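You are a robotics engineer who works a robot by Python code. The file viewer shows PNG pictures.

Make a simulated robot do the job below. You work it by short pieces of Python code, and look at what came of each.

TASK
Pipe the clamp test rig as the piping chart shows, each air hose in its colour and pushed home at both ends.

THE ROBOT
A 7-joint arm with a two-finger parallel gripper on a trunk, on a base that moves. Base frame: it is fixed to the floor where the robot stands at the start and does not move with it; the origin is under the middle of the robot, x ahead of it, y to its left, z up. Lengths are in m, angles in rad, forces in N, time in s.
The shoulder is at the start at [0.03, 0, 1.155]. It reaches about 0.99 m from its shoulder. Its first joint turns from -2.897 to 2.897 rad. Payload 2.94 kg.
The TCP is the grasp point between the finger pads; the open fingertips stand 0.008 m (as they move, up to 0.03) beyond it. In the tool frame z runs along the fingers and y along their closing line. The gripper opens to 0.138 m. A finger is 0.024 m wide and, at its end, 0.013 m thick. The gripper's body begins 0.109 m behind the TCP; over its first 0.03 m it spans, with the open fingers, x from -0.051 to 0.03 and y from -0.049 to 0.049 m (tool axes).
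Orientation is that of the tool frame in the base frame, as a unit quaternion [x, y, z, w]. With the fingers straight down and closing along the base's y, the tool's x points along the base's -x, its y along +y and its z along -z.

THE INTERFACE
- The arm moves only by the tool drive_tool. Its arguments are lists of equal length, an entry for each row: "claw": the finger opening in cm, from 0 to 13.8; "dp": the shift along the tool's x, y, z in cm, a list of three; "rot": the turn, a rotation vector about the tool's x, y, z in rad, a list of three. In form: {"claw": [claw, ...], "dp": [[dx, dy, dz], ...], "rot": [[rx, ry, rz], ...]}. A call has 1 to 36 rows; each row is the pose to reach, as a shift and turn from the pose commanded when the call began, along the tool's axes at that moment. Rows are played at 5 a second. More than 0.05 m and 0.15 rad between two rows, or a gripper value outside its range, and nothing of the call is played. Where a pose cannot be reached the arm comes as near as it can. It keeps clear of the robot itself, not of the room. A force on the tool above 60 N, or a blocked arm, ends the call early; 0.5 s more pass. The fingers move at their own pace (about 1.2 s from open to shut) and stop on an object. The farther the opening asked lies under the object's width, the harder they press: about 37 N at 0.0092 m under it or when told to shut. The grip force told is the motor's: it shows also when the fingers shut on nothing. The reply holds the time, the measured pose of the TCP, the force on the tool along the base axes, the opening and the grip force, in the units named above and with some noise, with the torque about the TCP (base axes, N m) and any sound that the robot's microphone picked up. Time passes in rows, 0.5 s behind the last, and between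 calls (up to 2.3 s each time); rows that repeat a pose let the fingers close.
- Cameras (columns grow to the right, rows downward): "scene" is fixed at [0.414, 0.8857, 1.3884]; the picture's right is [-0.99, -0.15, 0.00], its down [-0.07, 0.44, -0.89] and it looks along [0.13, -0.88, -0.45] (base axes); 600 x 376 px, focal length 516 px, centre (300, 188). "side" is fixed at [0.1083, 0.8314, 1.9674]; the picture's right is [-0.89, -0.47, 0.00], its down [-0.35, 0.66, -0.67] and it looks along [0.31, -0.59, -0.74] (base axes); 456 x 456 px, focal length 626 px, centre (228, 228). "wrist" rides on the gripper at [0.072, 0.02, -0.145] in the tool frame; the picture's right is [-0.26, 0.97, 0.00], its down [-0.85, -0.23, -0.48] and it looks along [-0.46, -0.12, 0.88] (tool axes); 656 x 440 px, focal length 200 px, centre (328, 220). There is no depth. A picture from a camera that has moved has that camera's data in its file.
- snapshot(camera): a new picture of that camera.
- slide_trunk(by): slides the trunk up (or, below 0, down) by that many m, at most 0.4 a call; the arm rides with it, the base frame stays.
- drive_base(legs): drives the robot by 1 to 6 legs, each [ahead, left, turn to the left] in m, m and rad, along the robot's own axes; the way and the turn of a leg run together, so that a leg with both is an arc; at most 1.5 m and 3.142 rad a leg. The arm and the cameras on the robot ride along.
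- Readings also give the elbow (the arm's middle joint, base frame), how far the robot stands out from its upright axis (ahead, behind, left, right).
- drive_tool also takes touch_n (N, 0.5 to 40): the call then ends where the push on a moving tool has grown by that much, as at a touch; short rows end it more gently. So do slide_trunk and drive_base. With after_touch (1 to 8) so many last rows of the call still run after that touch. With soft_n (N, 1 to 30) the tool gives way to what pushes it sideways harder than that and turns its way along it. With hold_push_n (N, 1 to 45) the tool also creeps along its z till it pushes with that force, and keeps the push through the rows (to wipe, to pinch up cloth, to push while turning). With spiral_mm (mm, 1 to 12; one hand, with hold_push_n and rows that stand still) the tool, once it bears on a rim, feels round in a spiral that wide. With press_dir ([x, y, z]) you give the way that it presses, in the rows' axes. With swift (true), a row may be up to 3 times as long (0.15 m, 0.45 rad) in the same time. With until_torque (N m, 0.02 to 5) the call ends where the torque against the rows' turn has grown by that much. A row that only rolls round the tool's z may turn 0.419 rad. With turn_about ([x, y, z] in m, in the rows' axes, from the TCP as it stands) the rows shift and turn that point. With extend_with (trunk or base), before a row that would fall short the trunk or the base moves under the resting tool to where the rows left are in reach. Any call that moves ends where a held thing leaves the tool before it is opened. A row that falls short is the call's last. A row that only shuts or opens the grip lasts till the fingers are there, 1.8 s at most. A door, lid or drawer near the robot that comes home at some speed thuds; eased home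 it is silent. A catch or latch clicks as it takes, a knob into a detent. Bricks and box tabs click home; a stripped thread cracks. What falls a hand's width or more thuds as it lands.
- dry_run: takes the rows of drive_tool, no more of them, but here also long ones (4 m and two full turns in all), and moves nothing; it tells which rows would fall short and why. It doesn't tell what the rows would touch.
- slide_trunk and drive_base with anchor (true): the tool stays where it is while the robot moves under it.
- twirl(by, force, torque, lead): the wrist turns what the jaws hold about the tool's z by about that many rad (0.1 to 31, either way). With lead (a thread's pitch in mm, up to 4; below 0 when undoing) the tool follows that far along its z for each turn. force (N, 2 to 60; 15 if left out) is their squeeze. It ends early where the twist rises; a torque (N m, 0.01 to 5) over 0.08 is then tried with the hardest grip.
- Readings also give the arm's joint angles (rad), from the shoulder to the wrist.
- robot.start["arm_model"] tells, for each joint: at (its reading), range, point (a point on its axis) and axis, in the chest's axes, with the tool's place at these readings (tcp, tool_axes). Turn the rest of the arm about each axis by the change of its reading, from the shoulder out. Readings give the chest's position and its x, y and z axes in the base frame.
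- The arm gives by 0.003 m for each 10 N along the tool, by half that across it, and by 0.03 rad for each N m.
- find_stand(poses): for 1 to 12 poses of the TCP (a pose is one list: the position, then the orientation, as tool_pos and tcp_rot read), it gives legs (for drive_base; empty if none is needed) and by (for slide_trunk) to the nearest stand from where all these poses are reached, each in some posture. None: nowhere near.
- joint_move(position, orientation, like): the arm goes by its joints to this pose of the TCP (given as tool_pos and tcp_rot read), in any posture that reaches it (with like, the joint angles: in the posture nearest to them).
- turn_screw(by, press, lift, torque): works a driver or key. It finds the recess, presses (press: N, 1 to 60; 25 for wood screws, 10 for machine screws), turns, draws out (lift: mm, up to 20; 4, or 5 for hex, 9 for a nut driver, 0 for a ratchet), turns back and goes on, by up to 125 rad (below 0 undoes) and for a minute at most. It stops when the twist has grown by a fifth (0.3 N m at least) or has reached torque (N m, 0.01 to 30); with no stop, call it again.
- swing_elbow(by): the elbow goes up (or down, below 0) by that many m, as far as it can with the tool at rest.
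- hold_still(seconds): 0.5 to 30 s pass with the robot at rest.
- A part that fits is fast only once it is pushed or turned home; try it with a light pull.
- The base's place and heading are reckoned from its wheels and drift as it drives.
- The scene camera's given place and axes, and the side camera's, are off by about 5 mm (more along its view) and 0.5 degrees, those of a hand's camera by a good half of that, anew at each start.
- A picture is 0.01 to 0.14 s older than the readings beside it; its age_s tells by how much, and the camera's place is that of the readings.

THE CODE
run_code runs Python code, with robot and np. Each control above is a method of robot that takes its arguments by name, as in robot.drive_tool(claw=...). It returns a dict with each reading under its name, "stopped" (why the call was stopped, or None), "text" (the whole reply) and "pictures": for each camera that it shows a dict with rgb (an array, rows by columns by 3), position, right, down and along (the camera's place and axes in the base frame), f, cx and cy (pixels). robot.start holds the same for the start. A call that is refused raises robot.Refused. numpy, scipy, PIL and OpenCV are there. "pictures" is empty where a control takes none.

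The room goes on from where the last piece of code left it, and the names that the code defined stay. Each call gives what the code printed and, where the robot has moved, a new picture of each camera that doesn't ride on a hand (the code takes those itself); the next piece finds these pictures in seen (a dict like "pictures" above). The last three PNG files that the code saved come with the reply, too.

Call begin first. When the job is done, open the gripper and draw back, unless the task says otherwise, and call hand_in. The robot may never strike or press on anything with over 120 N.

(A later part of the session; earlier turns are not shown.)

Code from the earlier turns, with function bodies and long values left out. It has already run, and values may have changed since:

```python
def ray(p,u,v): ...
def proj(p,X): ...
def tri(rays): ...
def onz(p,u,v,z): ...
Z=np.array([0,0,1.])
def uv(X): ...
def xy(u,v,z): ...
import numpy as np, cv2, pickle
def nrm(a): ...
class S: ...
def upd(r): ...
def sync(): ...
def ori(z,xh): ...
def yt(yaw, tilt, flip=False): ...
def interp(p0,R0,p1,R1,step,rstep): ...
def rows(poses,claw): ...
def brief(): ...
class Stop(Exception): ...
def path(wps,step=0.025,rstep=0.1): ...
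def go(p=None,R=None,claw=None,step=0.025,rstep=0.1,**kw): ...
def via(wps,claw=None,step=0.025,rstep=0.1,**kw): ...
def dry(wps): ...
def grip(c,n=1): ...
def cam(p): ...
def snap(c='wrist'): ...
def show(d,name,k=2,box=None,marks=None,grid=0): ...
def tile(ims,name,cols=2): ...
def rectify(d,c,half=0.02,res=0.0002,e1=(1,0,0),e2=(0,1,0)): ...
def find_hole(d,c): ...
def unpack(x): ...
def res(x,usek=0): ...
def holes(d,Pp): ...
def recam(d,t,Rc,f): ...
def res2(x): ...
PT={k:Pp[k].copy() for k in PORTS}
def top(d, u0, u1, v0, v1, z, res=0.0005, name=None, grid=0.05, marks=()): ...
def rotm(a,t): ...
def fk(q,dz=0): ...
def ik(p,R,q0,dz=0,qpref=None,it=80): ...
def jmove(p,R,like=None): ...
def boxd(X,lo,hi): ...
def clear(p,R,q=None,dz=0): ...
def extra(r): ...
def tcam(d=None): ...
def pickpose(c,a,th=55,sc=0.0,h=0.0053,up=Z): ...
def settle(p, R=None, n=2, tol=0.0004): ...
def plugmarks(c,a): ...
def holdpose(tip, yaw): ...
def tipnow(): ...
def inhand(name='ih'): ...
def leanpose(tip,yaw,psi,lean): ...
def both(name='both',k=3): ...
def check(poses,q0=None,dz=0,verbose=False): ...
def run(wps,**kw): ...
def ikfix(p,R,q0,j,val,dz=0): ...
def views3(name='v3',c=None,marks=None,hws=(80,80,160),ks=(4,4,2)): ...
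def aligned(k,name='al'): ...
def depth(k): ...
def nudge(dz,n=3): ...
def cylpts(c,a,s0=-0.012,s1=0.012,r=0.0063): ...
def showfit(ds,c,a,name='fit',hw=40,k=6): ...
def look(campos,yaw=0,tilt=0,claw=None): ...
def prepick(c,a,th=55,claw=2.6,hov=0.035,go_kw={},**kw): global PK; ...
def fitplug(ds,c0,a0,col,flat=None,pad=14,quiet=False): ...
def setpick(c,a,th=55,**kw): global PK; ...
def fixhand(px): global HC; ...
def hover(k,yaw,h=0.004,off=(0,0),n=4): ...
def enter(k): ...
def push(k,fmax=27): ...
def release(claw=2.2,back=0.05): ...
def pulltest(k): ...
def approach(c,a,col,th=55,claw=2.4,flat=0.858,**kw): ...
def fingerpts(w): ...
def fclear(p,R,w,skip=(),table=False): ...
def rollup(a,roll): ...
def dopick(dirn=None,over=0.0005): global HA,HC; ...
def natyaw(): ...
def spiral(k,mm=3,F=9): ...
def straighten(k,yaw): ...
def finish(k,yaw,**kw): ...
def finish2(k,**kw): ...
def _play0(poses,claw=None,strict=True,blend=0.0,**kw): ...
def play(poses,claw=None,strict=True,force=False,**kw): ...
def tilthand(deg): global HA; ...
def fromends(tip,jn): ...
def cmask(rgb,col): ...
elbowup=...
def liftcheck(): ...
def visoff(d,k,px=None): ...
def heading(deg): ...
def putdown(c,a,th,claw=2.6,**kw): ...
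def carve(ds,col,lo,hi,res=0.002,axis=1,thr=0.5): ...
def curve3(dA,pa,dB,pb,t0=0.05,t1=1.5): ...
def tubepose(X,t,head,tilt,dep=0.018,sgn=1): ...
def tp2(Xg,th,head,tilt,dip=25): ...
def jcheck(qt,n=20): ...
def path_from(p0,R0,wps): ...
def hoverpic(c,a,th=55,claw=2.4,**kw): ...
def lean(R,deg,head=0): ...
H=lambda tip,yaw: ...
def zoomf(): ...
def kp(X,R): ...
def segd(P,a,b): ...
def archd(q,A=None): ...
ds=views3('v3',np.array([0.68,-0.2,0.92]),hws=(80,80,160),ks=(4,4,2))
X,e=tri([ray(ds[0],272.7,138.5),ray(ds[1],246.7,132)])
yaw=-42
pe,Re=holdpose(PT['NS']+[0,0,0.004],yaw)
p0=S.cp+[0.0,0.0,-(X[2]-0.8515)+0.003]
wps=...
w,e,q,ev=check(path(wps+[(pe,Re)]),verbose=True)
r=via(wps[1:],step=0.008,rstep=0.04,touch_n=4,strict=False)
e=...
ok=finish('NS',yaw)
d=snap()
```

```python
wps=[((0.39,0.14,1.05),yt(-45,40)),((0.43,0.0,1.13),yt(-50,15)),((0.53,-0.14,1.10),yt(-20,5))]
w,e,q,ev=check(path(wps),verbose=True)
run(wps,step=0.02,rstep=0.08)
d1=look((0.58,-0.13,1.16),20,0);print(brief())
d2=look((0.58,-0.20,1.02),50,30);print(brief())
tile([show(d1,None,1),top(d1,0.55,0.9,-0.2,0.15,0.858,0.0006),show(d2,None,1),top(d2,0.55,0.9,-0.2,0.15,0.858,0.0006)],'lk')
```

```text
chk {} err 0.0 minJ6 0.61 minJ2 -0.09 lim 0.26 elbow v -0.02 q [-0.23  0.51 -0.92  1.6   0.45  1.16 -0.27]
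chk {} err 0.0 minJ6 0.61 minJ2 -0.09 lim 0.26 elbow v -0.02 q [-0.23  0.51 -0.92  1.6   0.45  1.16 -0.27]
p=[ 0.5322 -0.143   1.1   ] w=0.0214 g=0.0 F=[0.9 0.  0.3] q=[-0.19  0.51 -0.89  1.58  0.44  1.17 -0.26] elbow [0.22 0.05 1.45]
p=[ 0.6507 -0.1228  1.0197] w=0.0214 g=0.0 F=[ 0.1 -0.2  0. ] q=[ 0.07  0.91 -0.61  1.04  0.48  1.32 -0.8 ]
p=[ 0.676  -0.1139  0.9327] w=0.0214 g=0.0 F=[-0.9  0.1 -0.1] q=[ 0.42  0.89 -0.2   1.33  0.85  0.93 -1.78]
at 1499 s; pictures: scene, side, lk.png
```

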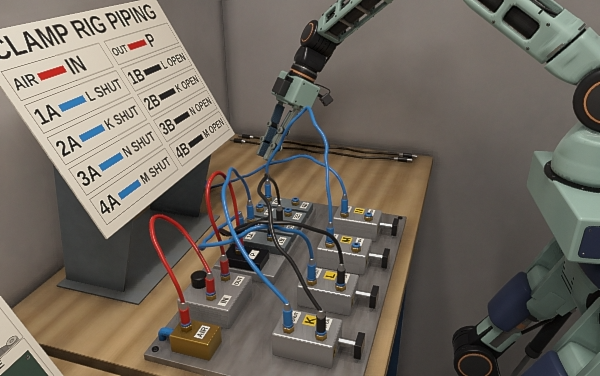

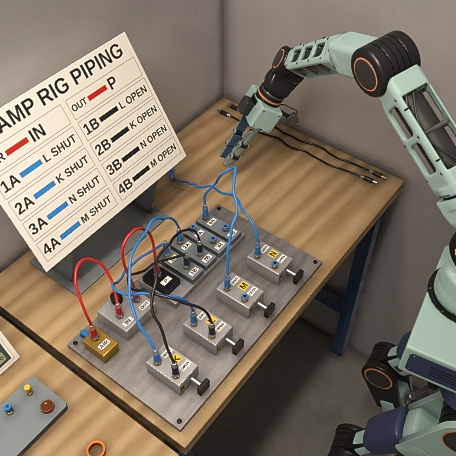

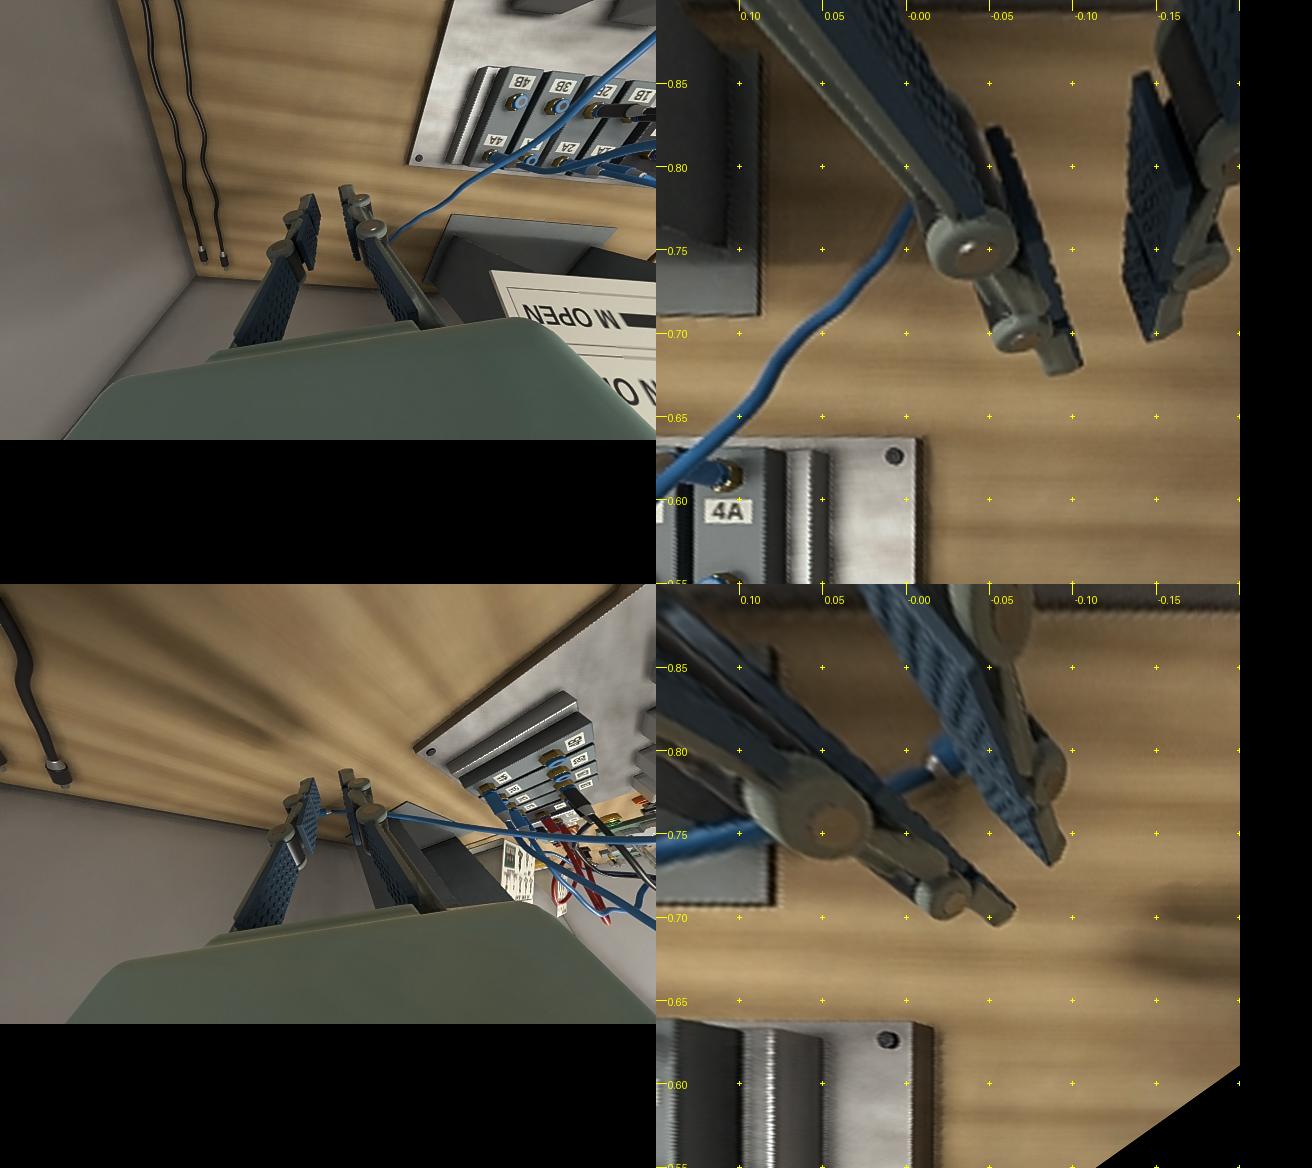

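```python
pa=[(392,238),(410,222),(432,209),(450,197),(466,182),(500,163),(540,135),(580,100)]
pb=[(330,228),(390,232),(430,237),(470,243),(520,249),(580,254),(656,256)]
P=curve3(d1,pa,d2,pb)
for i in (2,3,4):
  X=P[i];t=nrm(P[i-1]-P[i+1])
  for head,tilt in ((75,20),(75,30),(60,35),(90,30)):
    for sgn in (1,-1):
      p,R=tubepose(X,t,head,tilt,dep=0.012,sgn=sgn)
      q,e=ik(p,R,np.array([0.4,0.9,-0.2,1.3,0.8,0.9,0.0 if R[0,0]<0 else 2.5]),0)
      print(i,head,tilt,np.round(R[:,0],1),np.round(q,1),round(e,3),fclear(p,R,0.024,table=True),{k:round(float(v),3) for k,v in clear(p,R,q,0).items() if v<0.05},archd(q))
```

```text
[ 0.7546 -0.0081  0.8773] 0.2
[0.7099 0.0013 0.9012] 0.6
[0.6792 0.0157 0.9191] 0.1
[0.6558 0.0232 0.9338] 0.2
[0.6321 0.023  0.95  ] 0.3
[0.6077 0.0377 0.9638] 0.4
[0.5807 0.0474 0.9781] 0.5
[0.5559 0.0503 0.9907] 0.7
2 75 20 [ 0.9 -0.5 -0.1] [-0.2  1.1 -1.   1.2  1.2  1.4  3. ] 0.007 (0.0404, 0, 0.8971) {'chart': 0.0} [0.147 0.133 0.103]
2 75 20 [-0.9  0.5  0.1] [ 0.2  1.  -0.2  1.2  0.6  1.1  0.1] 0.0 (0.0404, 0, 0.8971) {'chart': 0.0} [0.185 0.133 0.103]
2 75 30 [ 0.8 -0.5 -0.2] [ 0.   1.1 -0.7  1.2  1.2  1.3  3. ] 0.004 (0.0391, 0, 0.8936) {'chart': 0.019} [0.176 0.143 0.106]
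2 75 30 [-0.8  0.5  0.2] [ 0.3  1.  -0.1  1.2  0.7  1.1  0. ] 0.0 (0.0391, 0, 0.8936) {'chart': 0.019} [0.205 0.143 0.106]
2 60 35 [ 0.8 -0.6 -0.1] [ 0.3  0.9 -0.2  1.4  1.   0.9  3. ] 0.0 (0.0382, 0, 0.8926) {'chart': 0.026} [0.203 0.136 0.104]
2 60 35 [-0.8  0.6  0.1] [ 0.3  0.9 -0.1  1.4  0.9  0.9 -0.1] 0.0 (0.0382, 0, 0.8926) {'chart': 0.026} [0.206 0.136 0.104]
2 90 30 [ 0.8 -0.5 -0.3] [-0.   1.3 -1.   1.   1.4  1.6  3. ] 0.023 (0.0402, 0, 0.8937) {'chart': 0.02} [0.148 0.151 0.108]
2 90 30 [-0.8  0.5  0.3] [ 0.3  1.1 -0.2  1.   0.7  1.3  0.1] 0.0 (0.0402, 0, 0.8937) {'chart': 0.02} [0.201 0.151 0.108]
3 75 20 [ 0.9 -0.4 -0. ] [ 0.1  0.9 -0.4  1.3  0.7  1.1  3. ] 0.0 (0.0404, 9, 0.9121) {'chart': 0.015} [0.185 0.116 0.079]
3 75 20 [-0.9  0.4  0. ] [ 0.2  0.9 -0.2  1.3  0.6  1.  -0.1] 0.0 (0.0404, 9, 0.9121) {'chart': 0.015} [0.189 0.116 0.079]
3 75 30 [ 0.9 -0.4 -0.1] [ 0.2  0.9 -0.2  1.3  0.8  1.1  3. ] 0.0 (0.0394, 9, 0.9086) {'chart': 0.024} [0.205 0.128 0.082]
3 75 30 [-0.9  0.4  0.1] [ 0.3  0.9 -0.1  1.3  0.7  1.  -0.1] 0.0 (0.0394, 9, 0.9086) {'chart': 0.024} [0.209 0.128 0.082]
3 60 35 [ 0.8 -0.6 -0. ] [ 0.3  0.8 -0.2  1.5  1.   0.9  2.9] 0.0 (0.038, 9, 0.9079) {'chart': 0.034} [0.203 0.121 0.081]
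3 60 35 [-0.8  0.6  0. ] [ 0.4  0.8 -0.   1.5  0.9  0.8 -0.2] 0.0 (0.038, 9, 0.9079) {'chart': 0.034} [0.205 0.121 0.081]
3 90 30 [ 0.9 -0.4 -0.2] [ 0.2  1.  -0.4  1.1  0.9  1.3  3. ] 0.0 (0.0404, 9, 0.9082) {'chart': 0.016} [0.198 0.139 0.083]
3 90 30 [-0.9  0.4  0.2] [ 0.3  1.  -0.1  1.1  0.7  1.2 -0. ] 0.0 (0.0404, 9, 0.9082) {'chart': 0.016} [0.21  0.139 0.083]
4 75 20 [ 0.9 -0.5 -0.1] [-0.1  0.8 -0.6  1.4  0.9  1.1  3. ] 0.0 (0.0234, '4A', 0.928) {'chart': 0.035} [0.189 0.102 0.064]
4 75 20 [-0.9  0.5  0.1] [ 0.2  0.8 -0.2  1.4  0.6  1.   0. ] 0.0 (0.0234, '4A', 0.928) {'chart': 0.035} [0.196 0.102 0.064]
4 75 30 [ 0.8 -0.5 -0.2] [ 0.2  0.8 -0.3  1.4  0.9  1.1  3. ] 0.0 (0.0253, '4A', 0.9245) {'chart': 0.038} [0.211 0.115 0.065]
4 75 30 [-0.8  0.5  0.2] [ 0.3  0.8 -0.1  1.4  0.7  1.  -0.1] 0.0 (0.0253, '4A', 0.9245) {'chart': 0.038} [0.215 0.115 0.065]
4 60 35 [ 0.8 -0.6 -0.1] [ 0.3  0.7 -0.2  1.6  1.   0.9  2.9] 0.0 (0.0286, '4A', 0.9237) {'chart': 0.046} [0.209 0.11  0.065]
4 60 35 [-0.8  0.6  0.1] [ 0.4  0.7 -0.1  1.6  0.9  0.8 -0.2] 0.0 (0.0286, '4A', 0.9237) {'chart': 0.046} [0.21  0.11  0.065]
4 90 30 [ 0.9 -0.4 -0.2] [ 0.1  1.  -0.5  1.2  1.   1.4  3. ] 0.001 (0.0234, '4A', 0.9244) {'chart': 0.033} [0.202 0.125 0.064]
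4 90 30 [-0.9  0.4  0.2] [ 0.3  0.9 -0.1  1.2  0.7  1.2  0. ] 0.0 (0.0234, '4A', 0.9244) {'chart': 0.033} [0.219 0.125 0.064]
at 1499 s; pictures: none, as the robot has not moved
```

```python
X=P[3];t=nrm(P[2]-P[4])
p,R=tubepose(X,t,60,35,dep=0.012,sgn=1)
if R[0,0]>0: p,R=tubepose(X,t,60,35,dep=0.012,sgn=-1)
wps=[((0.63,-0.09,0.99),yt(10,20)),(p-R[:,2]*0.07+[0,-0.02,0],R),(p-R[:,2]*0.035,R)]
check(path(wps+[(p,R)]),verbose=True)
go(claw=2.6)
r=via(wps,step=0.01,rstep=0.07,touch_n=3,strict=False);print(brief(),r['stopped'])
upd(robot.hold_still(seconds=0.5));d=snap()
show(d,'lk',3,(180,80,480,330),proj(d,np.vstack([P,X])))
```

```text
chk {'chart': 0.034} err 0.0 minJ6 0.7 minJ2 0.64 lim 0.89 elbow v -0.07 q [ 0.11  0.83 -0.41  1.54  1.15  0.99 -0.36]
p=[0.6437 0.0013 0.9745] w=0.0258 g=0.1 F=[ 0.2  0.4 -0.2] q=[ 0.11  0.78 -0.45  1.54  1.12  1.05 -0.34] None
at 1508 s; pictures: scene, side, lk.png
```

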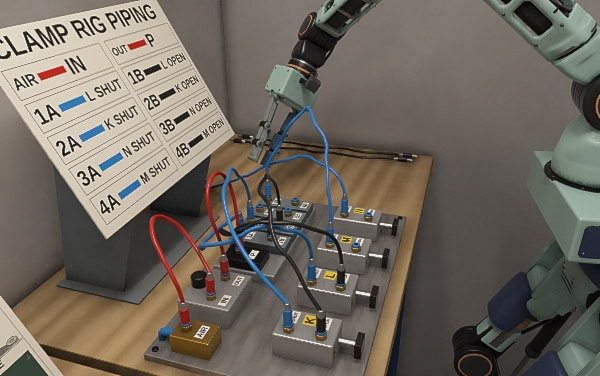

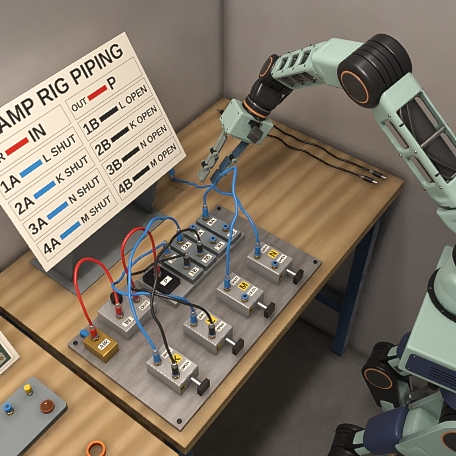

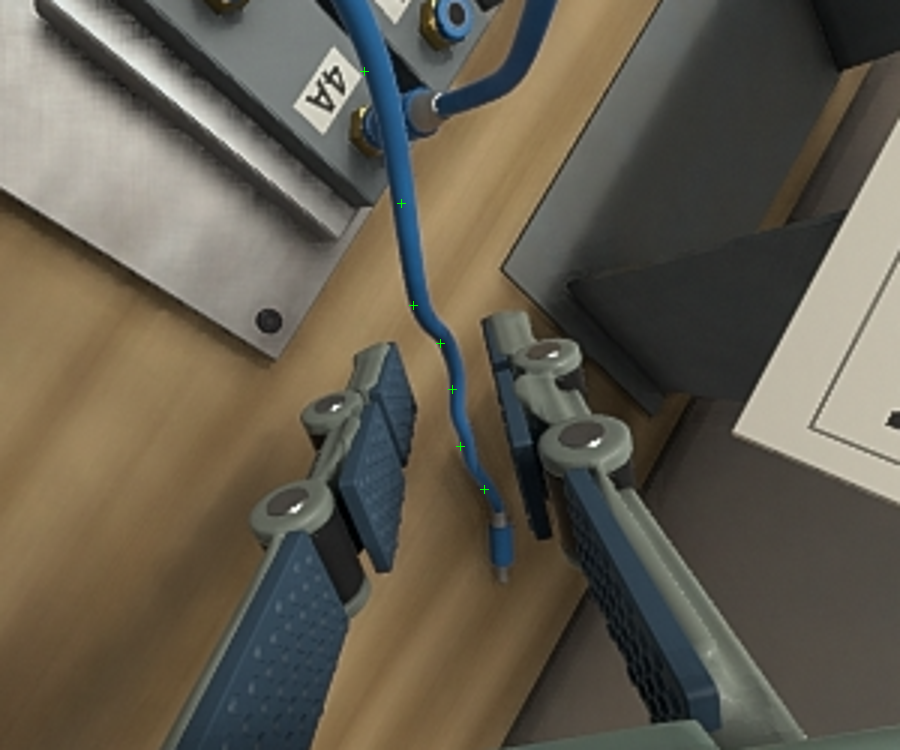

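```python
go(p,R,step=0.005,touch_n=3,strict=False)
_play0([(S.cp,S.cR)]*4,1.3);print(brief())
def arcpose(port,r,ang,z,tilt,dip=30):
    Xg=np.append(PT[port][:2]+r*heading(ang)[:2],z);t=np.append(heading(ang)[:2]*np.cos(np.deg2rad(dip)),-np.sin(np.deg2rad(dip)))
    p_,R_=tubepose(Xg,t,ang+85,tilt,dep=0.012,sgn=1)
    if R_[:,0]@t>0: p_,R_=tubepose(Xg,t,ang+85,tilt,dep=0.012,sgn=-1)
    return p_,R_
wps=[arcpose('NS',0.223,-28,0.933,25),arcpose('NS',0.223,-40,0.933,10),arcpose('NS',0.223,-56,0.933,5)]
check(path(wps),verbose=True)
r=via(wps,step=0.005,rstep=0.04,touch_n=3,strict=False);print(brief(),r['stopped'])
d=snap();tile([show(d,None,3,(180,80,480,330)),show(snap('side'),None,5,(170,120,320,270))],'lk')
```

```text
p=[0.6531 0.0177 0.9435] w=0.0124 g=0.1 F=[0.  0.4 0.3] q=[ 0.1   0.83 -0.41  1.53  1.15  0.99 -0.36]
chk {'chart': 0.041} err 0.0 minJ6 0.96 minJ2 0.8 lim 0.92 elbow v 0.02 q [-0.19  0.8  -0.8   1.64  0.76  0.96  0.3 ]
p=[ 0.5707 -0.0841  0.9463] w=0.0124 g=0.0 F=[ 0.6 -0.2 -0.2] q=[-0.2   0.8  -0.81  1.64  0.77  0.97  0.3 ] None
at 1517 s; pictures: scene, side, lk.png
```

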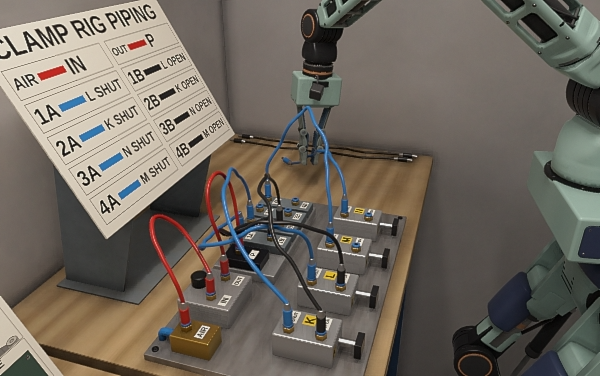

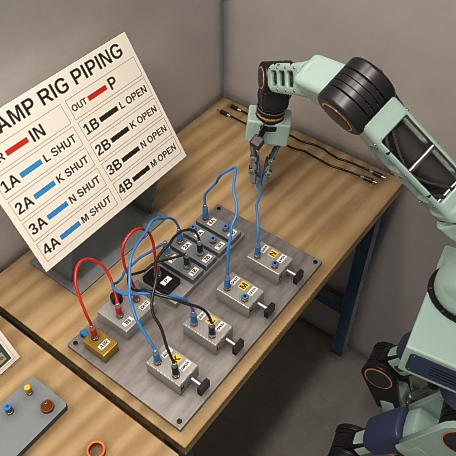

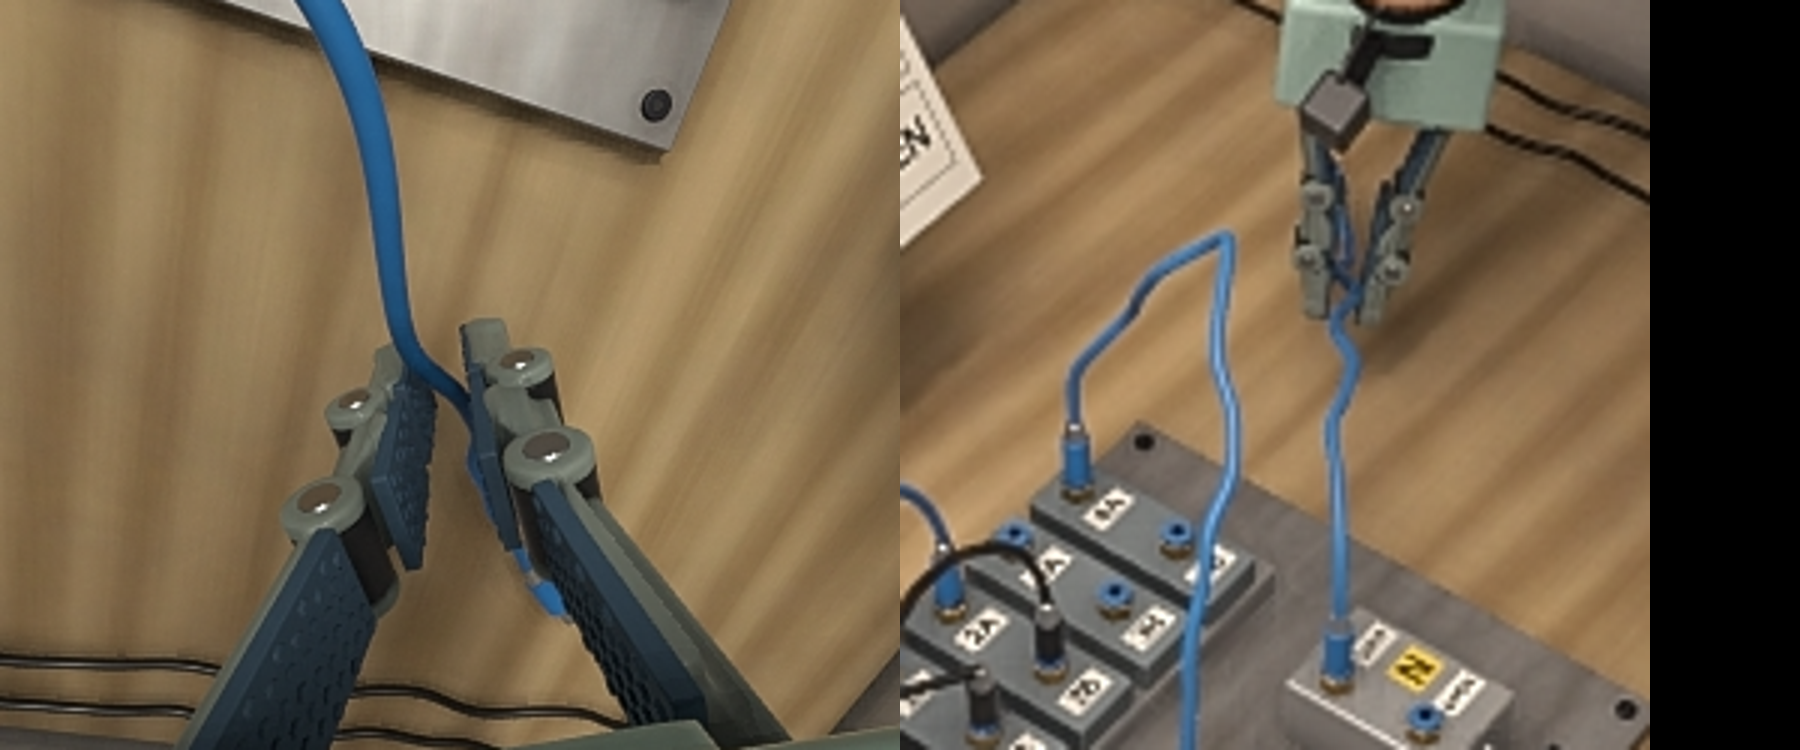

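```python
r=via([arcpose('NS',0.223,-64,0.933,5)],step=0.004,rstep=0.04,touch_n=3,strict=False);upd(robot.hold_still(seconds=2))
_play0([(S.cp,S.cR)]*4,2.6);r=go(S.cp+[0.02,-0.03,0.08],step=0.006,touch_n=3,strict=False);print(brief(),r['stopped'])
d1=look((0.63,-0.17,1.13),-40,0);upd(robot.hold_still(seconds=3));d1=snap()
tile([show(d1,None,2,(130,0,530,350)),top(d1,0.56,0.84,-0.32,-0.04,0.858,0.0004,grid=0.02)],'lk')
```

```text
p=[ 0.5645 -0.132   1.0245] w=0.0254 g=0.0 F=[ 0.1 -0.1  0.3] q=[-0.18  0.72 -0.92  1.56  0.7   1.13  0.42] None
at 1532 s; pictures: scene, side, lk.png
```

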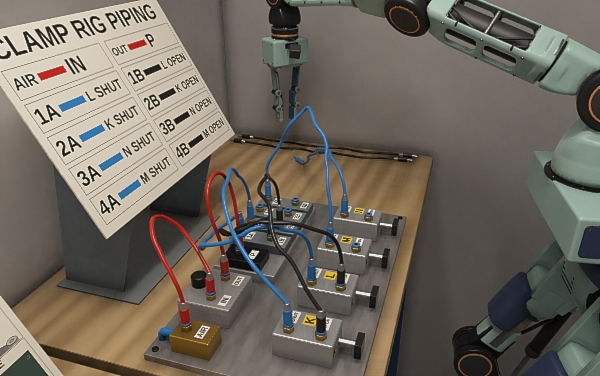

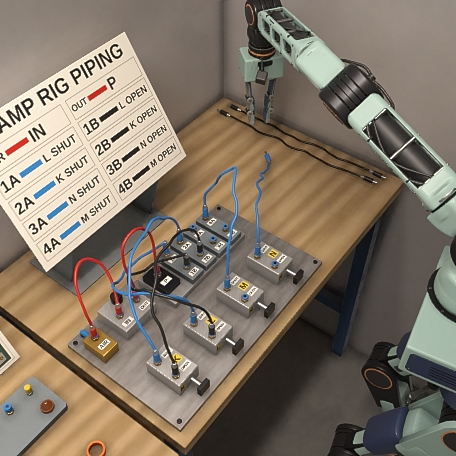

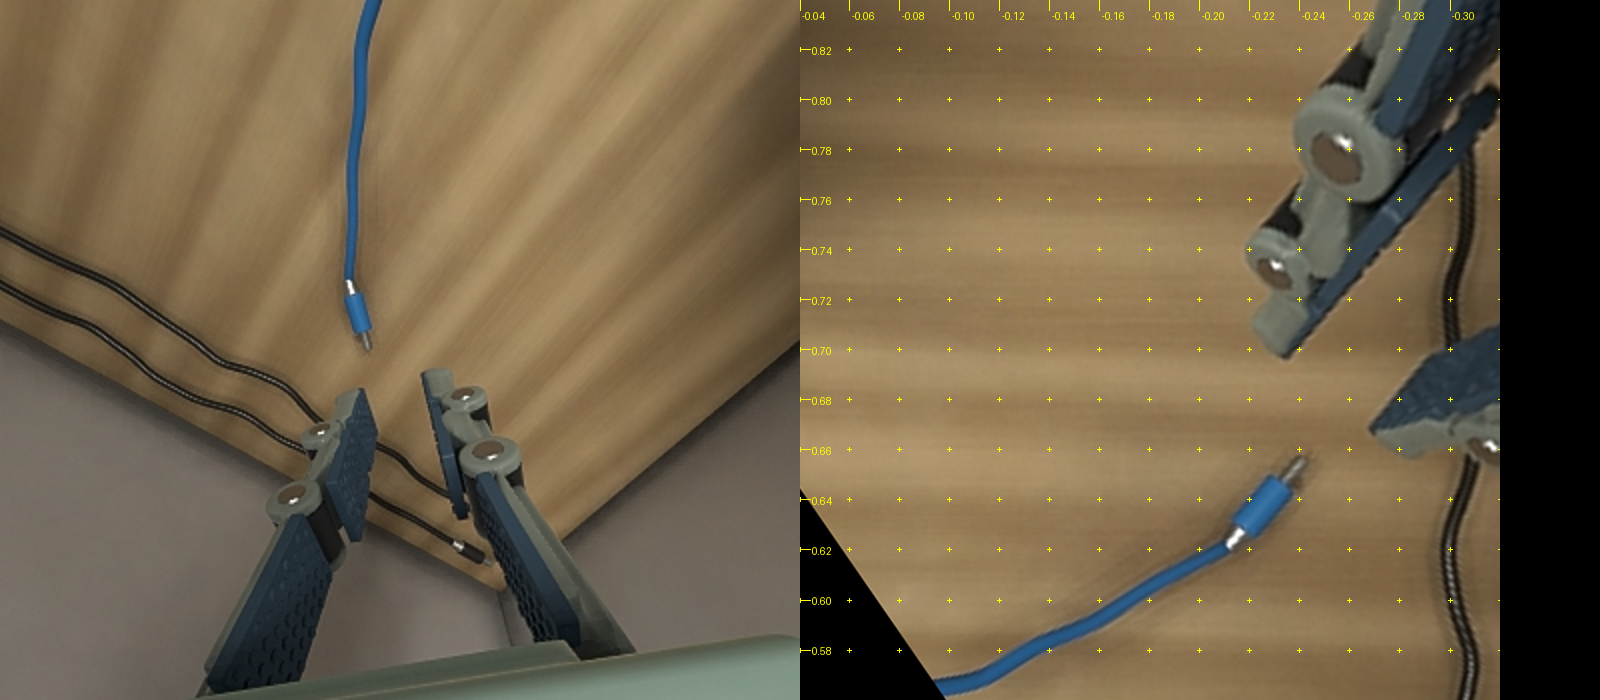

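```python
c=np.array([0.6375,-0.225,0.858]);a=heading(-41)
p,R=pickpose(c,a,46)
wps=[((0.62,-0.17,1.02),yt(40,0)),((0.62,-0.18,1.01),yt(110,-10)),((0.63,-0.21,0.97),yt(135,-30)),(p+[0,0,0.055],R)]
for i in range(1,5):
    w,e,q,ev=check(path(wps[:i]),verbose=True);print(archd(q))
w,e,q,ev=check(path(wps+[(p,R)]),verbose=True);print(archd(q))
```

```text
chk {} err 0.0 minJ6 1.25 minJ2 0.83 lim 0.56 elbow v -0.05 q [ 0.16  0.83 -0.54  1.16  0.41  1.25 -1.22]
[0.286 0.249 0.241]
chk {} err 0.0 minJ6 1.02 minJ2 0.74 lim 0.56 elbow v -0.05 q [ 0.18  0.74 -0.36  1.31  0.12  1.02 -2.26]
[0.271 0.237 0.237]
chk {} err 0.0 minJ6 0.37 minJ2 0.67 lim 0.53 elbow v -0.05 q [ 0.1   0.67 -0.4   1.7  -0.1   0.37 -2.47]
[0.214 0.214 0.237]
chk {} err 0.0 minJ6 -0.14 minJ2 0.67 lim 0.53 elbow v -0.05 q [-0.19  0.84 -0.72  1.92 -0.12 -0.14 -2.3 ]
[0.166 0.172 0.238]
chk {'table': 0.038} err 0.0 minJ6 -0.23 minJ2 0.67 lim 0.53 elbow v -0.05 q [-0.18  0.98 -0.7   1.9  -0.07 -0.23 -2.27]
[0.149 0.172 0.249]
at 1532 s; pictures: none, as the robot has not moved
```

```python
run(wps,step=0.015,rstep=0.08)
d=hoverpic(c,a,46,2.2);c2,a2=fitplug([d,d1],c,a,'blue',pad=8)
```

```text
chk {} err 0.0 minJ6 -0.14 minJ2 0.67 lim 0.53 elbow v -0.05 q [-0.19  0.84 -0.72  1.92 -0.12 -0.14 -2.3 ]
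p=[ 0.6311 -0.2188  0.9346] w=0.0254 g=0.0 F=[-0.2 -0.4 -0.5] q=[-0.2   0.84 -0.72  1.92 -0.11 -0.14 -2.3 ] elbow [0.3  0.08 1.37]
p=[ 0.631  -0.2182  0.915 ] w=0.0215 g=0.0 F=[-0.7 -0.  -0.3] q=[-0.19  0.89 -0.71  1.91 -0.1  -0.17 -2.28]
fit c [ 0.6368 -0.2242  0.8606] a [ 0.7563 -0.6474 -0.0938] head -40.6 dip 5.4 score [0.81 0.82]
at 1543 s; pictures: scene, side, pre.png
```

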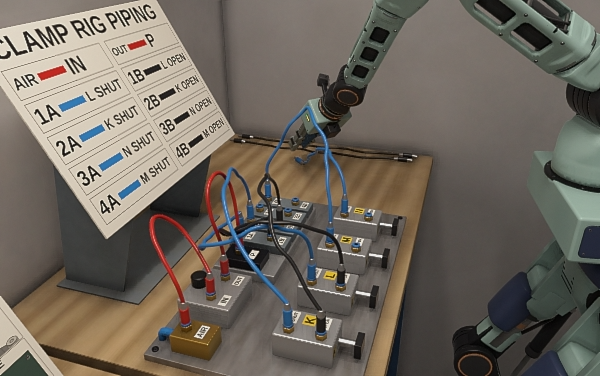

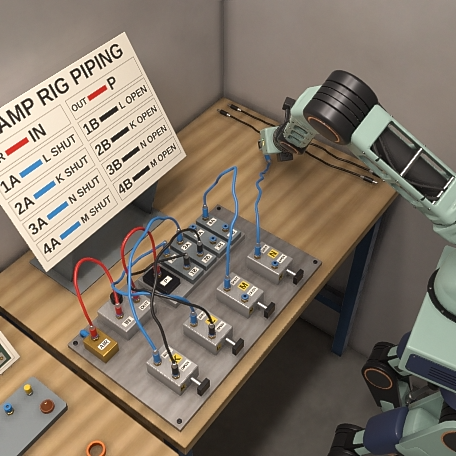

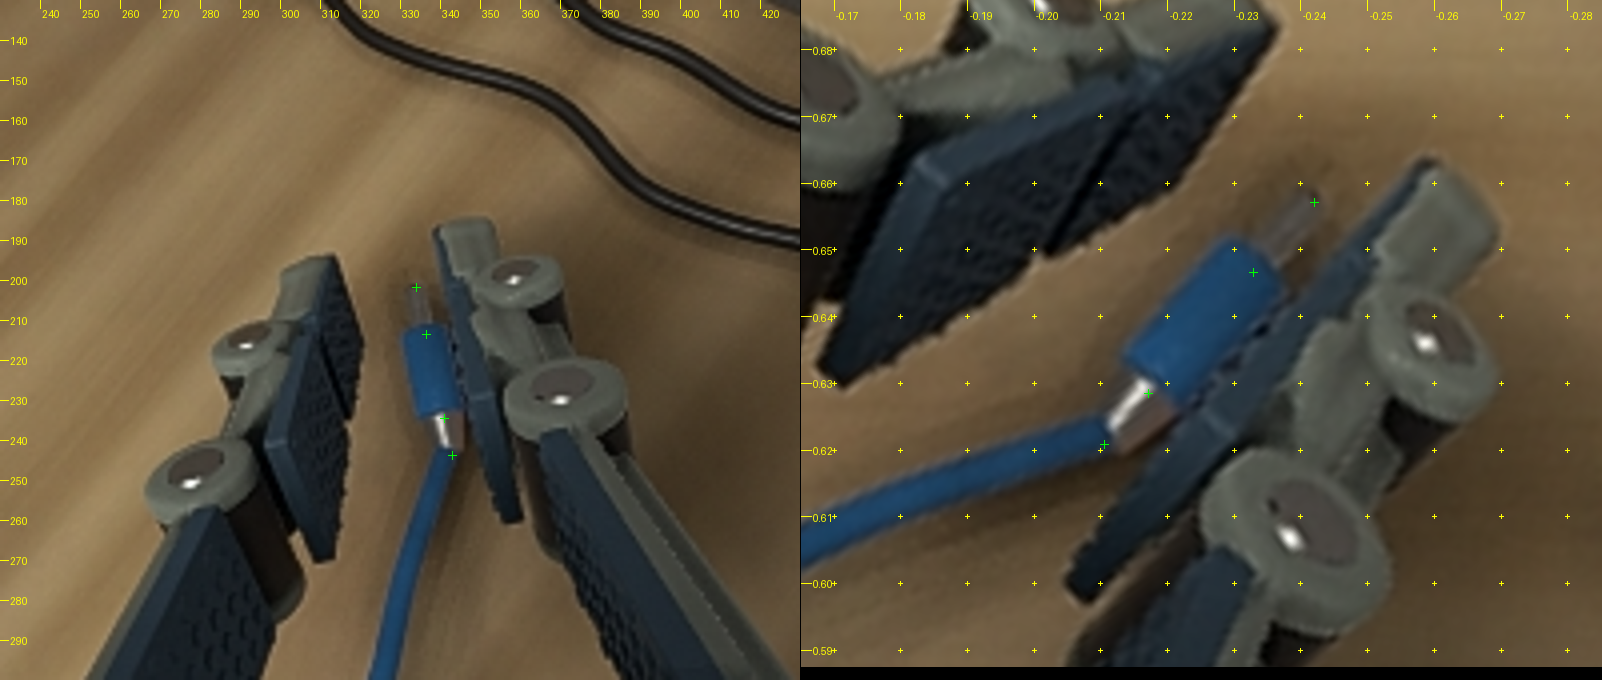

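```python
c=np.array([0.6372,-0.2245,0.8596]);a=nrm(heading(-41)-Z*np.tan(np.deg2rad(7)))
setpick(c,a,53,h=0.0068)
im=dopick(over=0.004); liftcheck(); print(brief())
ims=[im,inhand(None)]
go(S.cp+[-0.01,0.015,0.04],step=0.006);upd(robot.hold_still(seconds=0.5));ims.append(inhand(None))
tile(ims,'ih',3)
```

```text
down [ 0.0001 -0.0002 -0.0004]
p=[ 0.6291 -0.2177  0.8787] w=0.0127 g=36.6 F=[ 0.7 -0.9  0.4] q=[-0.18  0.97 -0.68  1.9   0.   -0.23 -2.34]
in hand [-0.0065 -0.0003  0.0208] [0.5981 0.0003 0.8014]
p=[ 0.6277 -0.217   0.8905] w=0.0127 g=36.8 F=[-0.1 -0.1 -1. ] q=[-0.18  0.94 -0.69  1.91 -0.01 -0.22 -2.35]
at 1554 s; pictures: scene, side, ih.png
```

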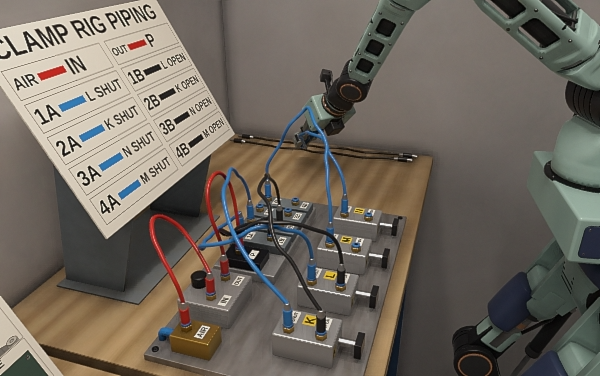

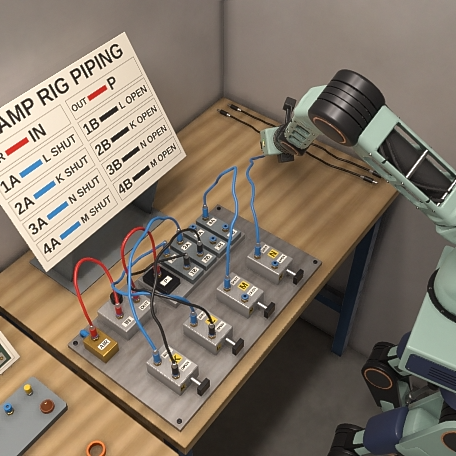

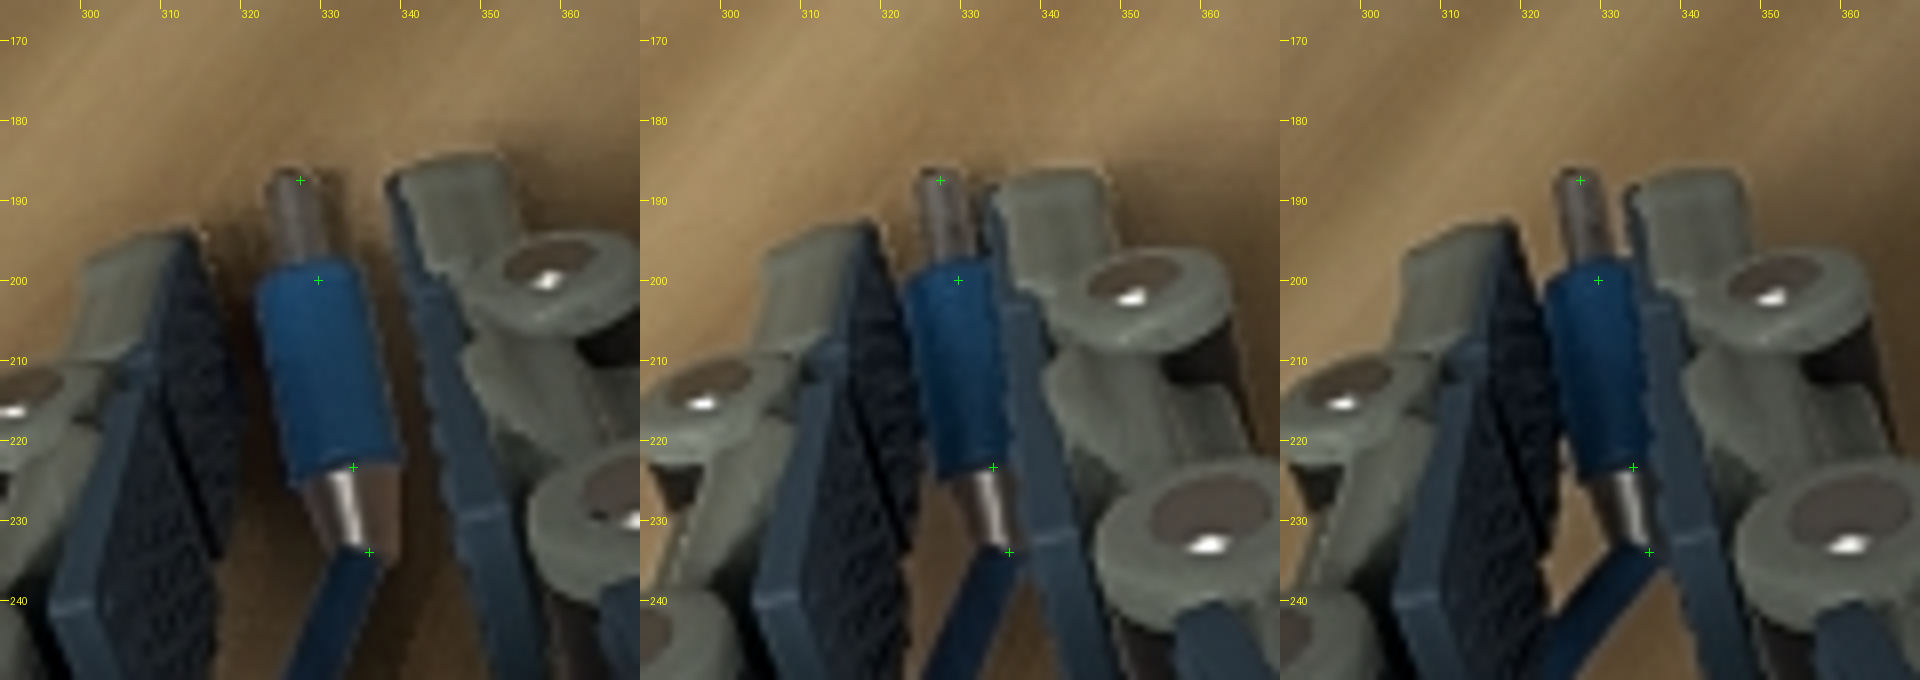

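```python
tilthand(1);fixhand((327.0,186.3))
for yaw in (0,15,30,45):
    pe,Re=holdpose(PT['3A']+[0,0,0.004],yaw);q,e=ik(pe,Re,np.array([0.1,0.6,-0.1,1.8,0.6,0.5,-1.0]),0);print(yaw,fclear(pe,Re,0.022,skip=('3A',)),np.round(q,2))
wps=[((0.60,-0.18,0.99),yt(133,-30)),((0.58,-0.15,1.06),yt(115,-8)),((0.56,-0.11,1.10),yt(85,12)),H((0.56,-0.05,1.04),60)]
for i in range(1,5):
    w,e,q,ev=check(path(wps[:i]),verbose=True);print(archd(q))
```

```text
HC [-0.0051  0.0002  0.0215]
0 (0.0128, '4A', 0.9279) [-0.39  0.52 -0.32  2.07  0.92 -0.03 -0.61]
15 (0.0111, '4A', 0.9279) [ 0.23  0.5   0.28  2.08  0.87 -0.08 -1.01]
30 (0.0044, '4A', 0.9279) [ 0.49  0.56  0.47  2.04  0.95  0.06 -1.45]
45 (0.0005, '4A', 0.9279) [ 0.49  0.59  0.38  1.94  0.88  0.31 -1.64]
chk {} err 0.0 minJ6 -0.03 minJ2 0.59 lim 0.58 elbow v 0.04 q [-0.08  0.59 -0.54  1.82 -0.07  0.38 -2.42]
[0.198 0.191 0.204]
chk {} err 0.0 minJ6 -0.03 minJ2 0.56 lim 0.58 elbow v 0.01 q [ 0.08  0.58 -0.45  1.45  0.15  1.07 -2.37]
[0.296 0.223 0.212]
chk {} err 0.0 minJ6 -0.03 minJ2 0.56 lim 0.58 elbow v -0.01 q [ 0.18  0.56 -0.45  1.37  0.44  1.35 -2.02]
[0.349 0.234 0.169]
chk {} err 0.0 minJ6 -0.03 minJ2 0.44 lim 0.58 elbow v -0.03 q [ 0.29  0.44 -0.39  1.73  0.89  1.16 -1.98]
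[0.345 0.206 0.116]
at 1554 s; pictures: none, as the robot has not moved
```

```python
run(wps,step=0.012,rstep=0.055);upd(robot.hold_still(seconds=1))
yaw=22
pe,Re=holdpose(PT['3A']+[0,0,0.004],yaw)
w2=[H((0.53,0.02,0.99),40),H((0.535,0.085,0.96),yaw),H((0.57,0.105,0.945),yaw),H(PT['3A']+[0,0,0.025],yaw)]
for i in range(1,5):
    w,e,q,ev=check(path(w2[:i]),verbose=True);print(archd(q),fclear(*w2[i-1],0.013))
check(path(w2+[(pe,Re)]),verbose=True)
both('b1',2);inhand('ih')
```

```text
chk {} err 0.0 minJ6 -0.03 minJ2 0.44 lim 0.58 elbow v -0.03 q [ 0.29  0.44 -0.39  1.73  0.89  1.16 -1.98]
p=[ 0.5508 -0.0659  1.0816] w=0.0127 g=37.6 F=[ 0.4  0.3 -0.1] q=[ 0.29  0.44 -0.4   1.74  0.89  1.16 -1.98] elbow [ 0.21 -0.03  1.46]
chk {} err 0.0 minJ6 0.67 minJ2 0.26 lim 0.4 elbow v -0.02 q [ 0.1   0.26 -0.35  2.16  1.11  0.67 -1.86]
[0.26  0.124 0.079] (0.0981, 'NS', 1.0028)
chk {} err 0.0 minJ6 0.24 minJ2 0.23 lim 0.26 elbow v -0.02 q [-0.07  0.24 -0.21  2.3   1.54  0.24 -1.81]
[0.203 0.068 0.06 ] (0.0599, 'NS', 0.9728)
chk {} err 0.0 minJ6 0.23 minJ2 0.23 lim 0.26 elbow v -0.02 q [-0.09  0.35 -0.18  2.19  1.59  0.23 -1.8 ]
[0.162 0.036 0.036] (0.0287, '4A', 0.9578)
chk {} err 0.0 minJ6 0.23 minJ2 0.23 lim 0.26 elbow v -0.02 q [-0.12  0.45 -0.19  2.06  1.46  0.23 -1.64]
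[0.125 0.009 0.026] (0.0145, '4A', 0.9489)
chk {'rig': 0.054} err 0.0 minJ6 0.21 minJ2 0.23 lim 0.26 elbow v -0.02 q [-0.07  0.49 -0.13  2.07  1.69  0.21 -1.88]
at 1564 s; pictures: scene, side, b1.png, ih.png
```

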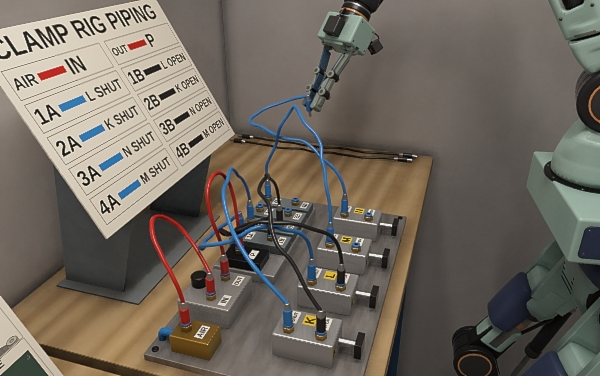

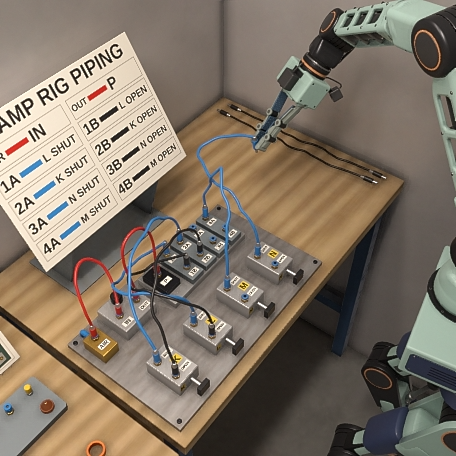

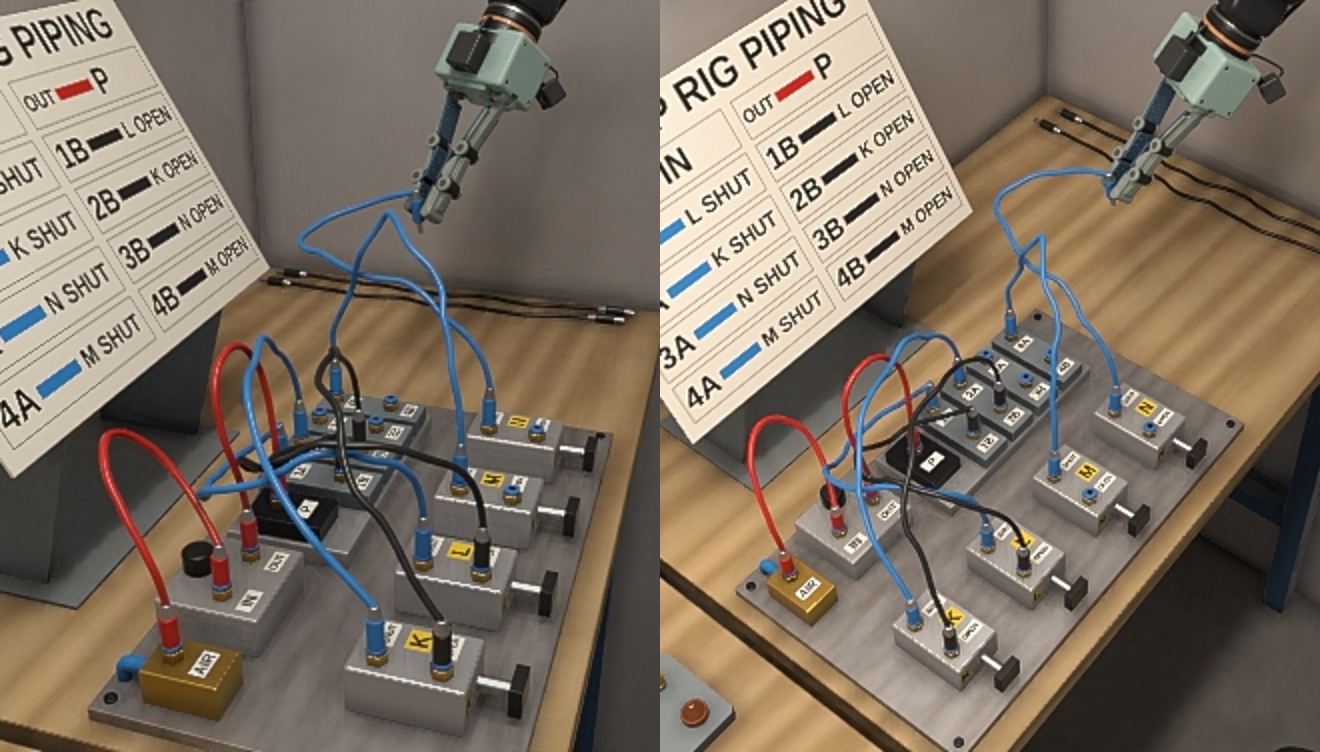

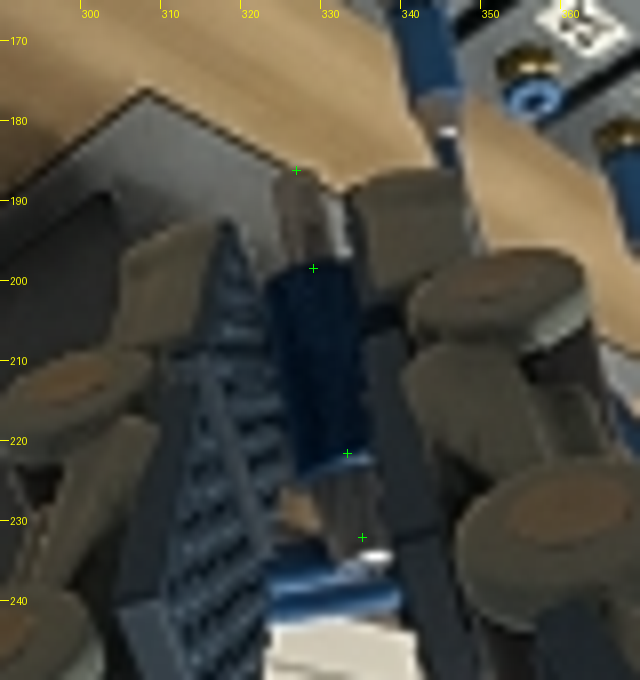

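```python
def pics(): return [show(snap('scene'),None,2,(170,0,430,280)),show(snap('side'),None,2,(120,50,380,330))]
w1=[((0.51,-0.13,1.18),yt(80,15)),((0.44,-0.10,1.24),yt(80,5)),((0.41,-0.04,1.26),yt(80,0))]
w,e,q,ev=check(path(w1),verbose=True)
ims=[]
r=via(w1[:1],step=0.008,rstep=0.05,touch_n=3,strict=False);ims+=pics()
r=via(w1[1:],step=0.008,rstep=0.05,touch_n=3,strict=False);print(brief(),r['stopped']);upd(robot.hold_still(seconds=1));ims+=pics()
tile(ims,'b1',2)
```

```text
chk {} err 0.0 minJ6 1.22 minJ2 -0.0 lim 0.46 elbow v -0.03 q [-0.11 -0.   -0.39  1.6  -0.    1.54 -1.51]
p=[ 0.4101 -0.0407  1.2598] w=0.0127 g=36.7 F=[ 0.2  0.1 -0.3] q=[-0.06 -0.01 -0.34  1.61  0.    1.53 -1.52] None
at 1578 s; pictures: scene, side, b1.png
```

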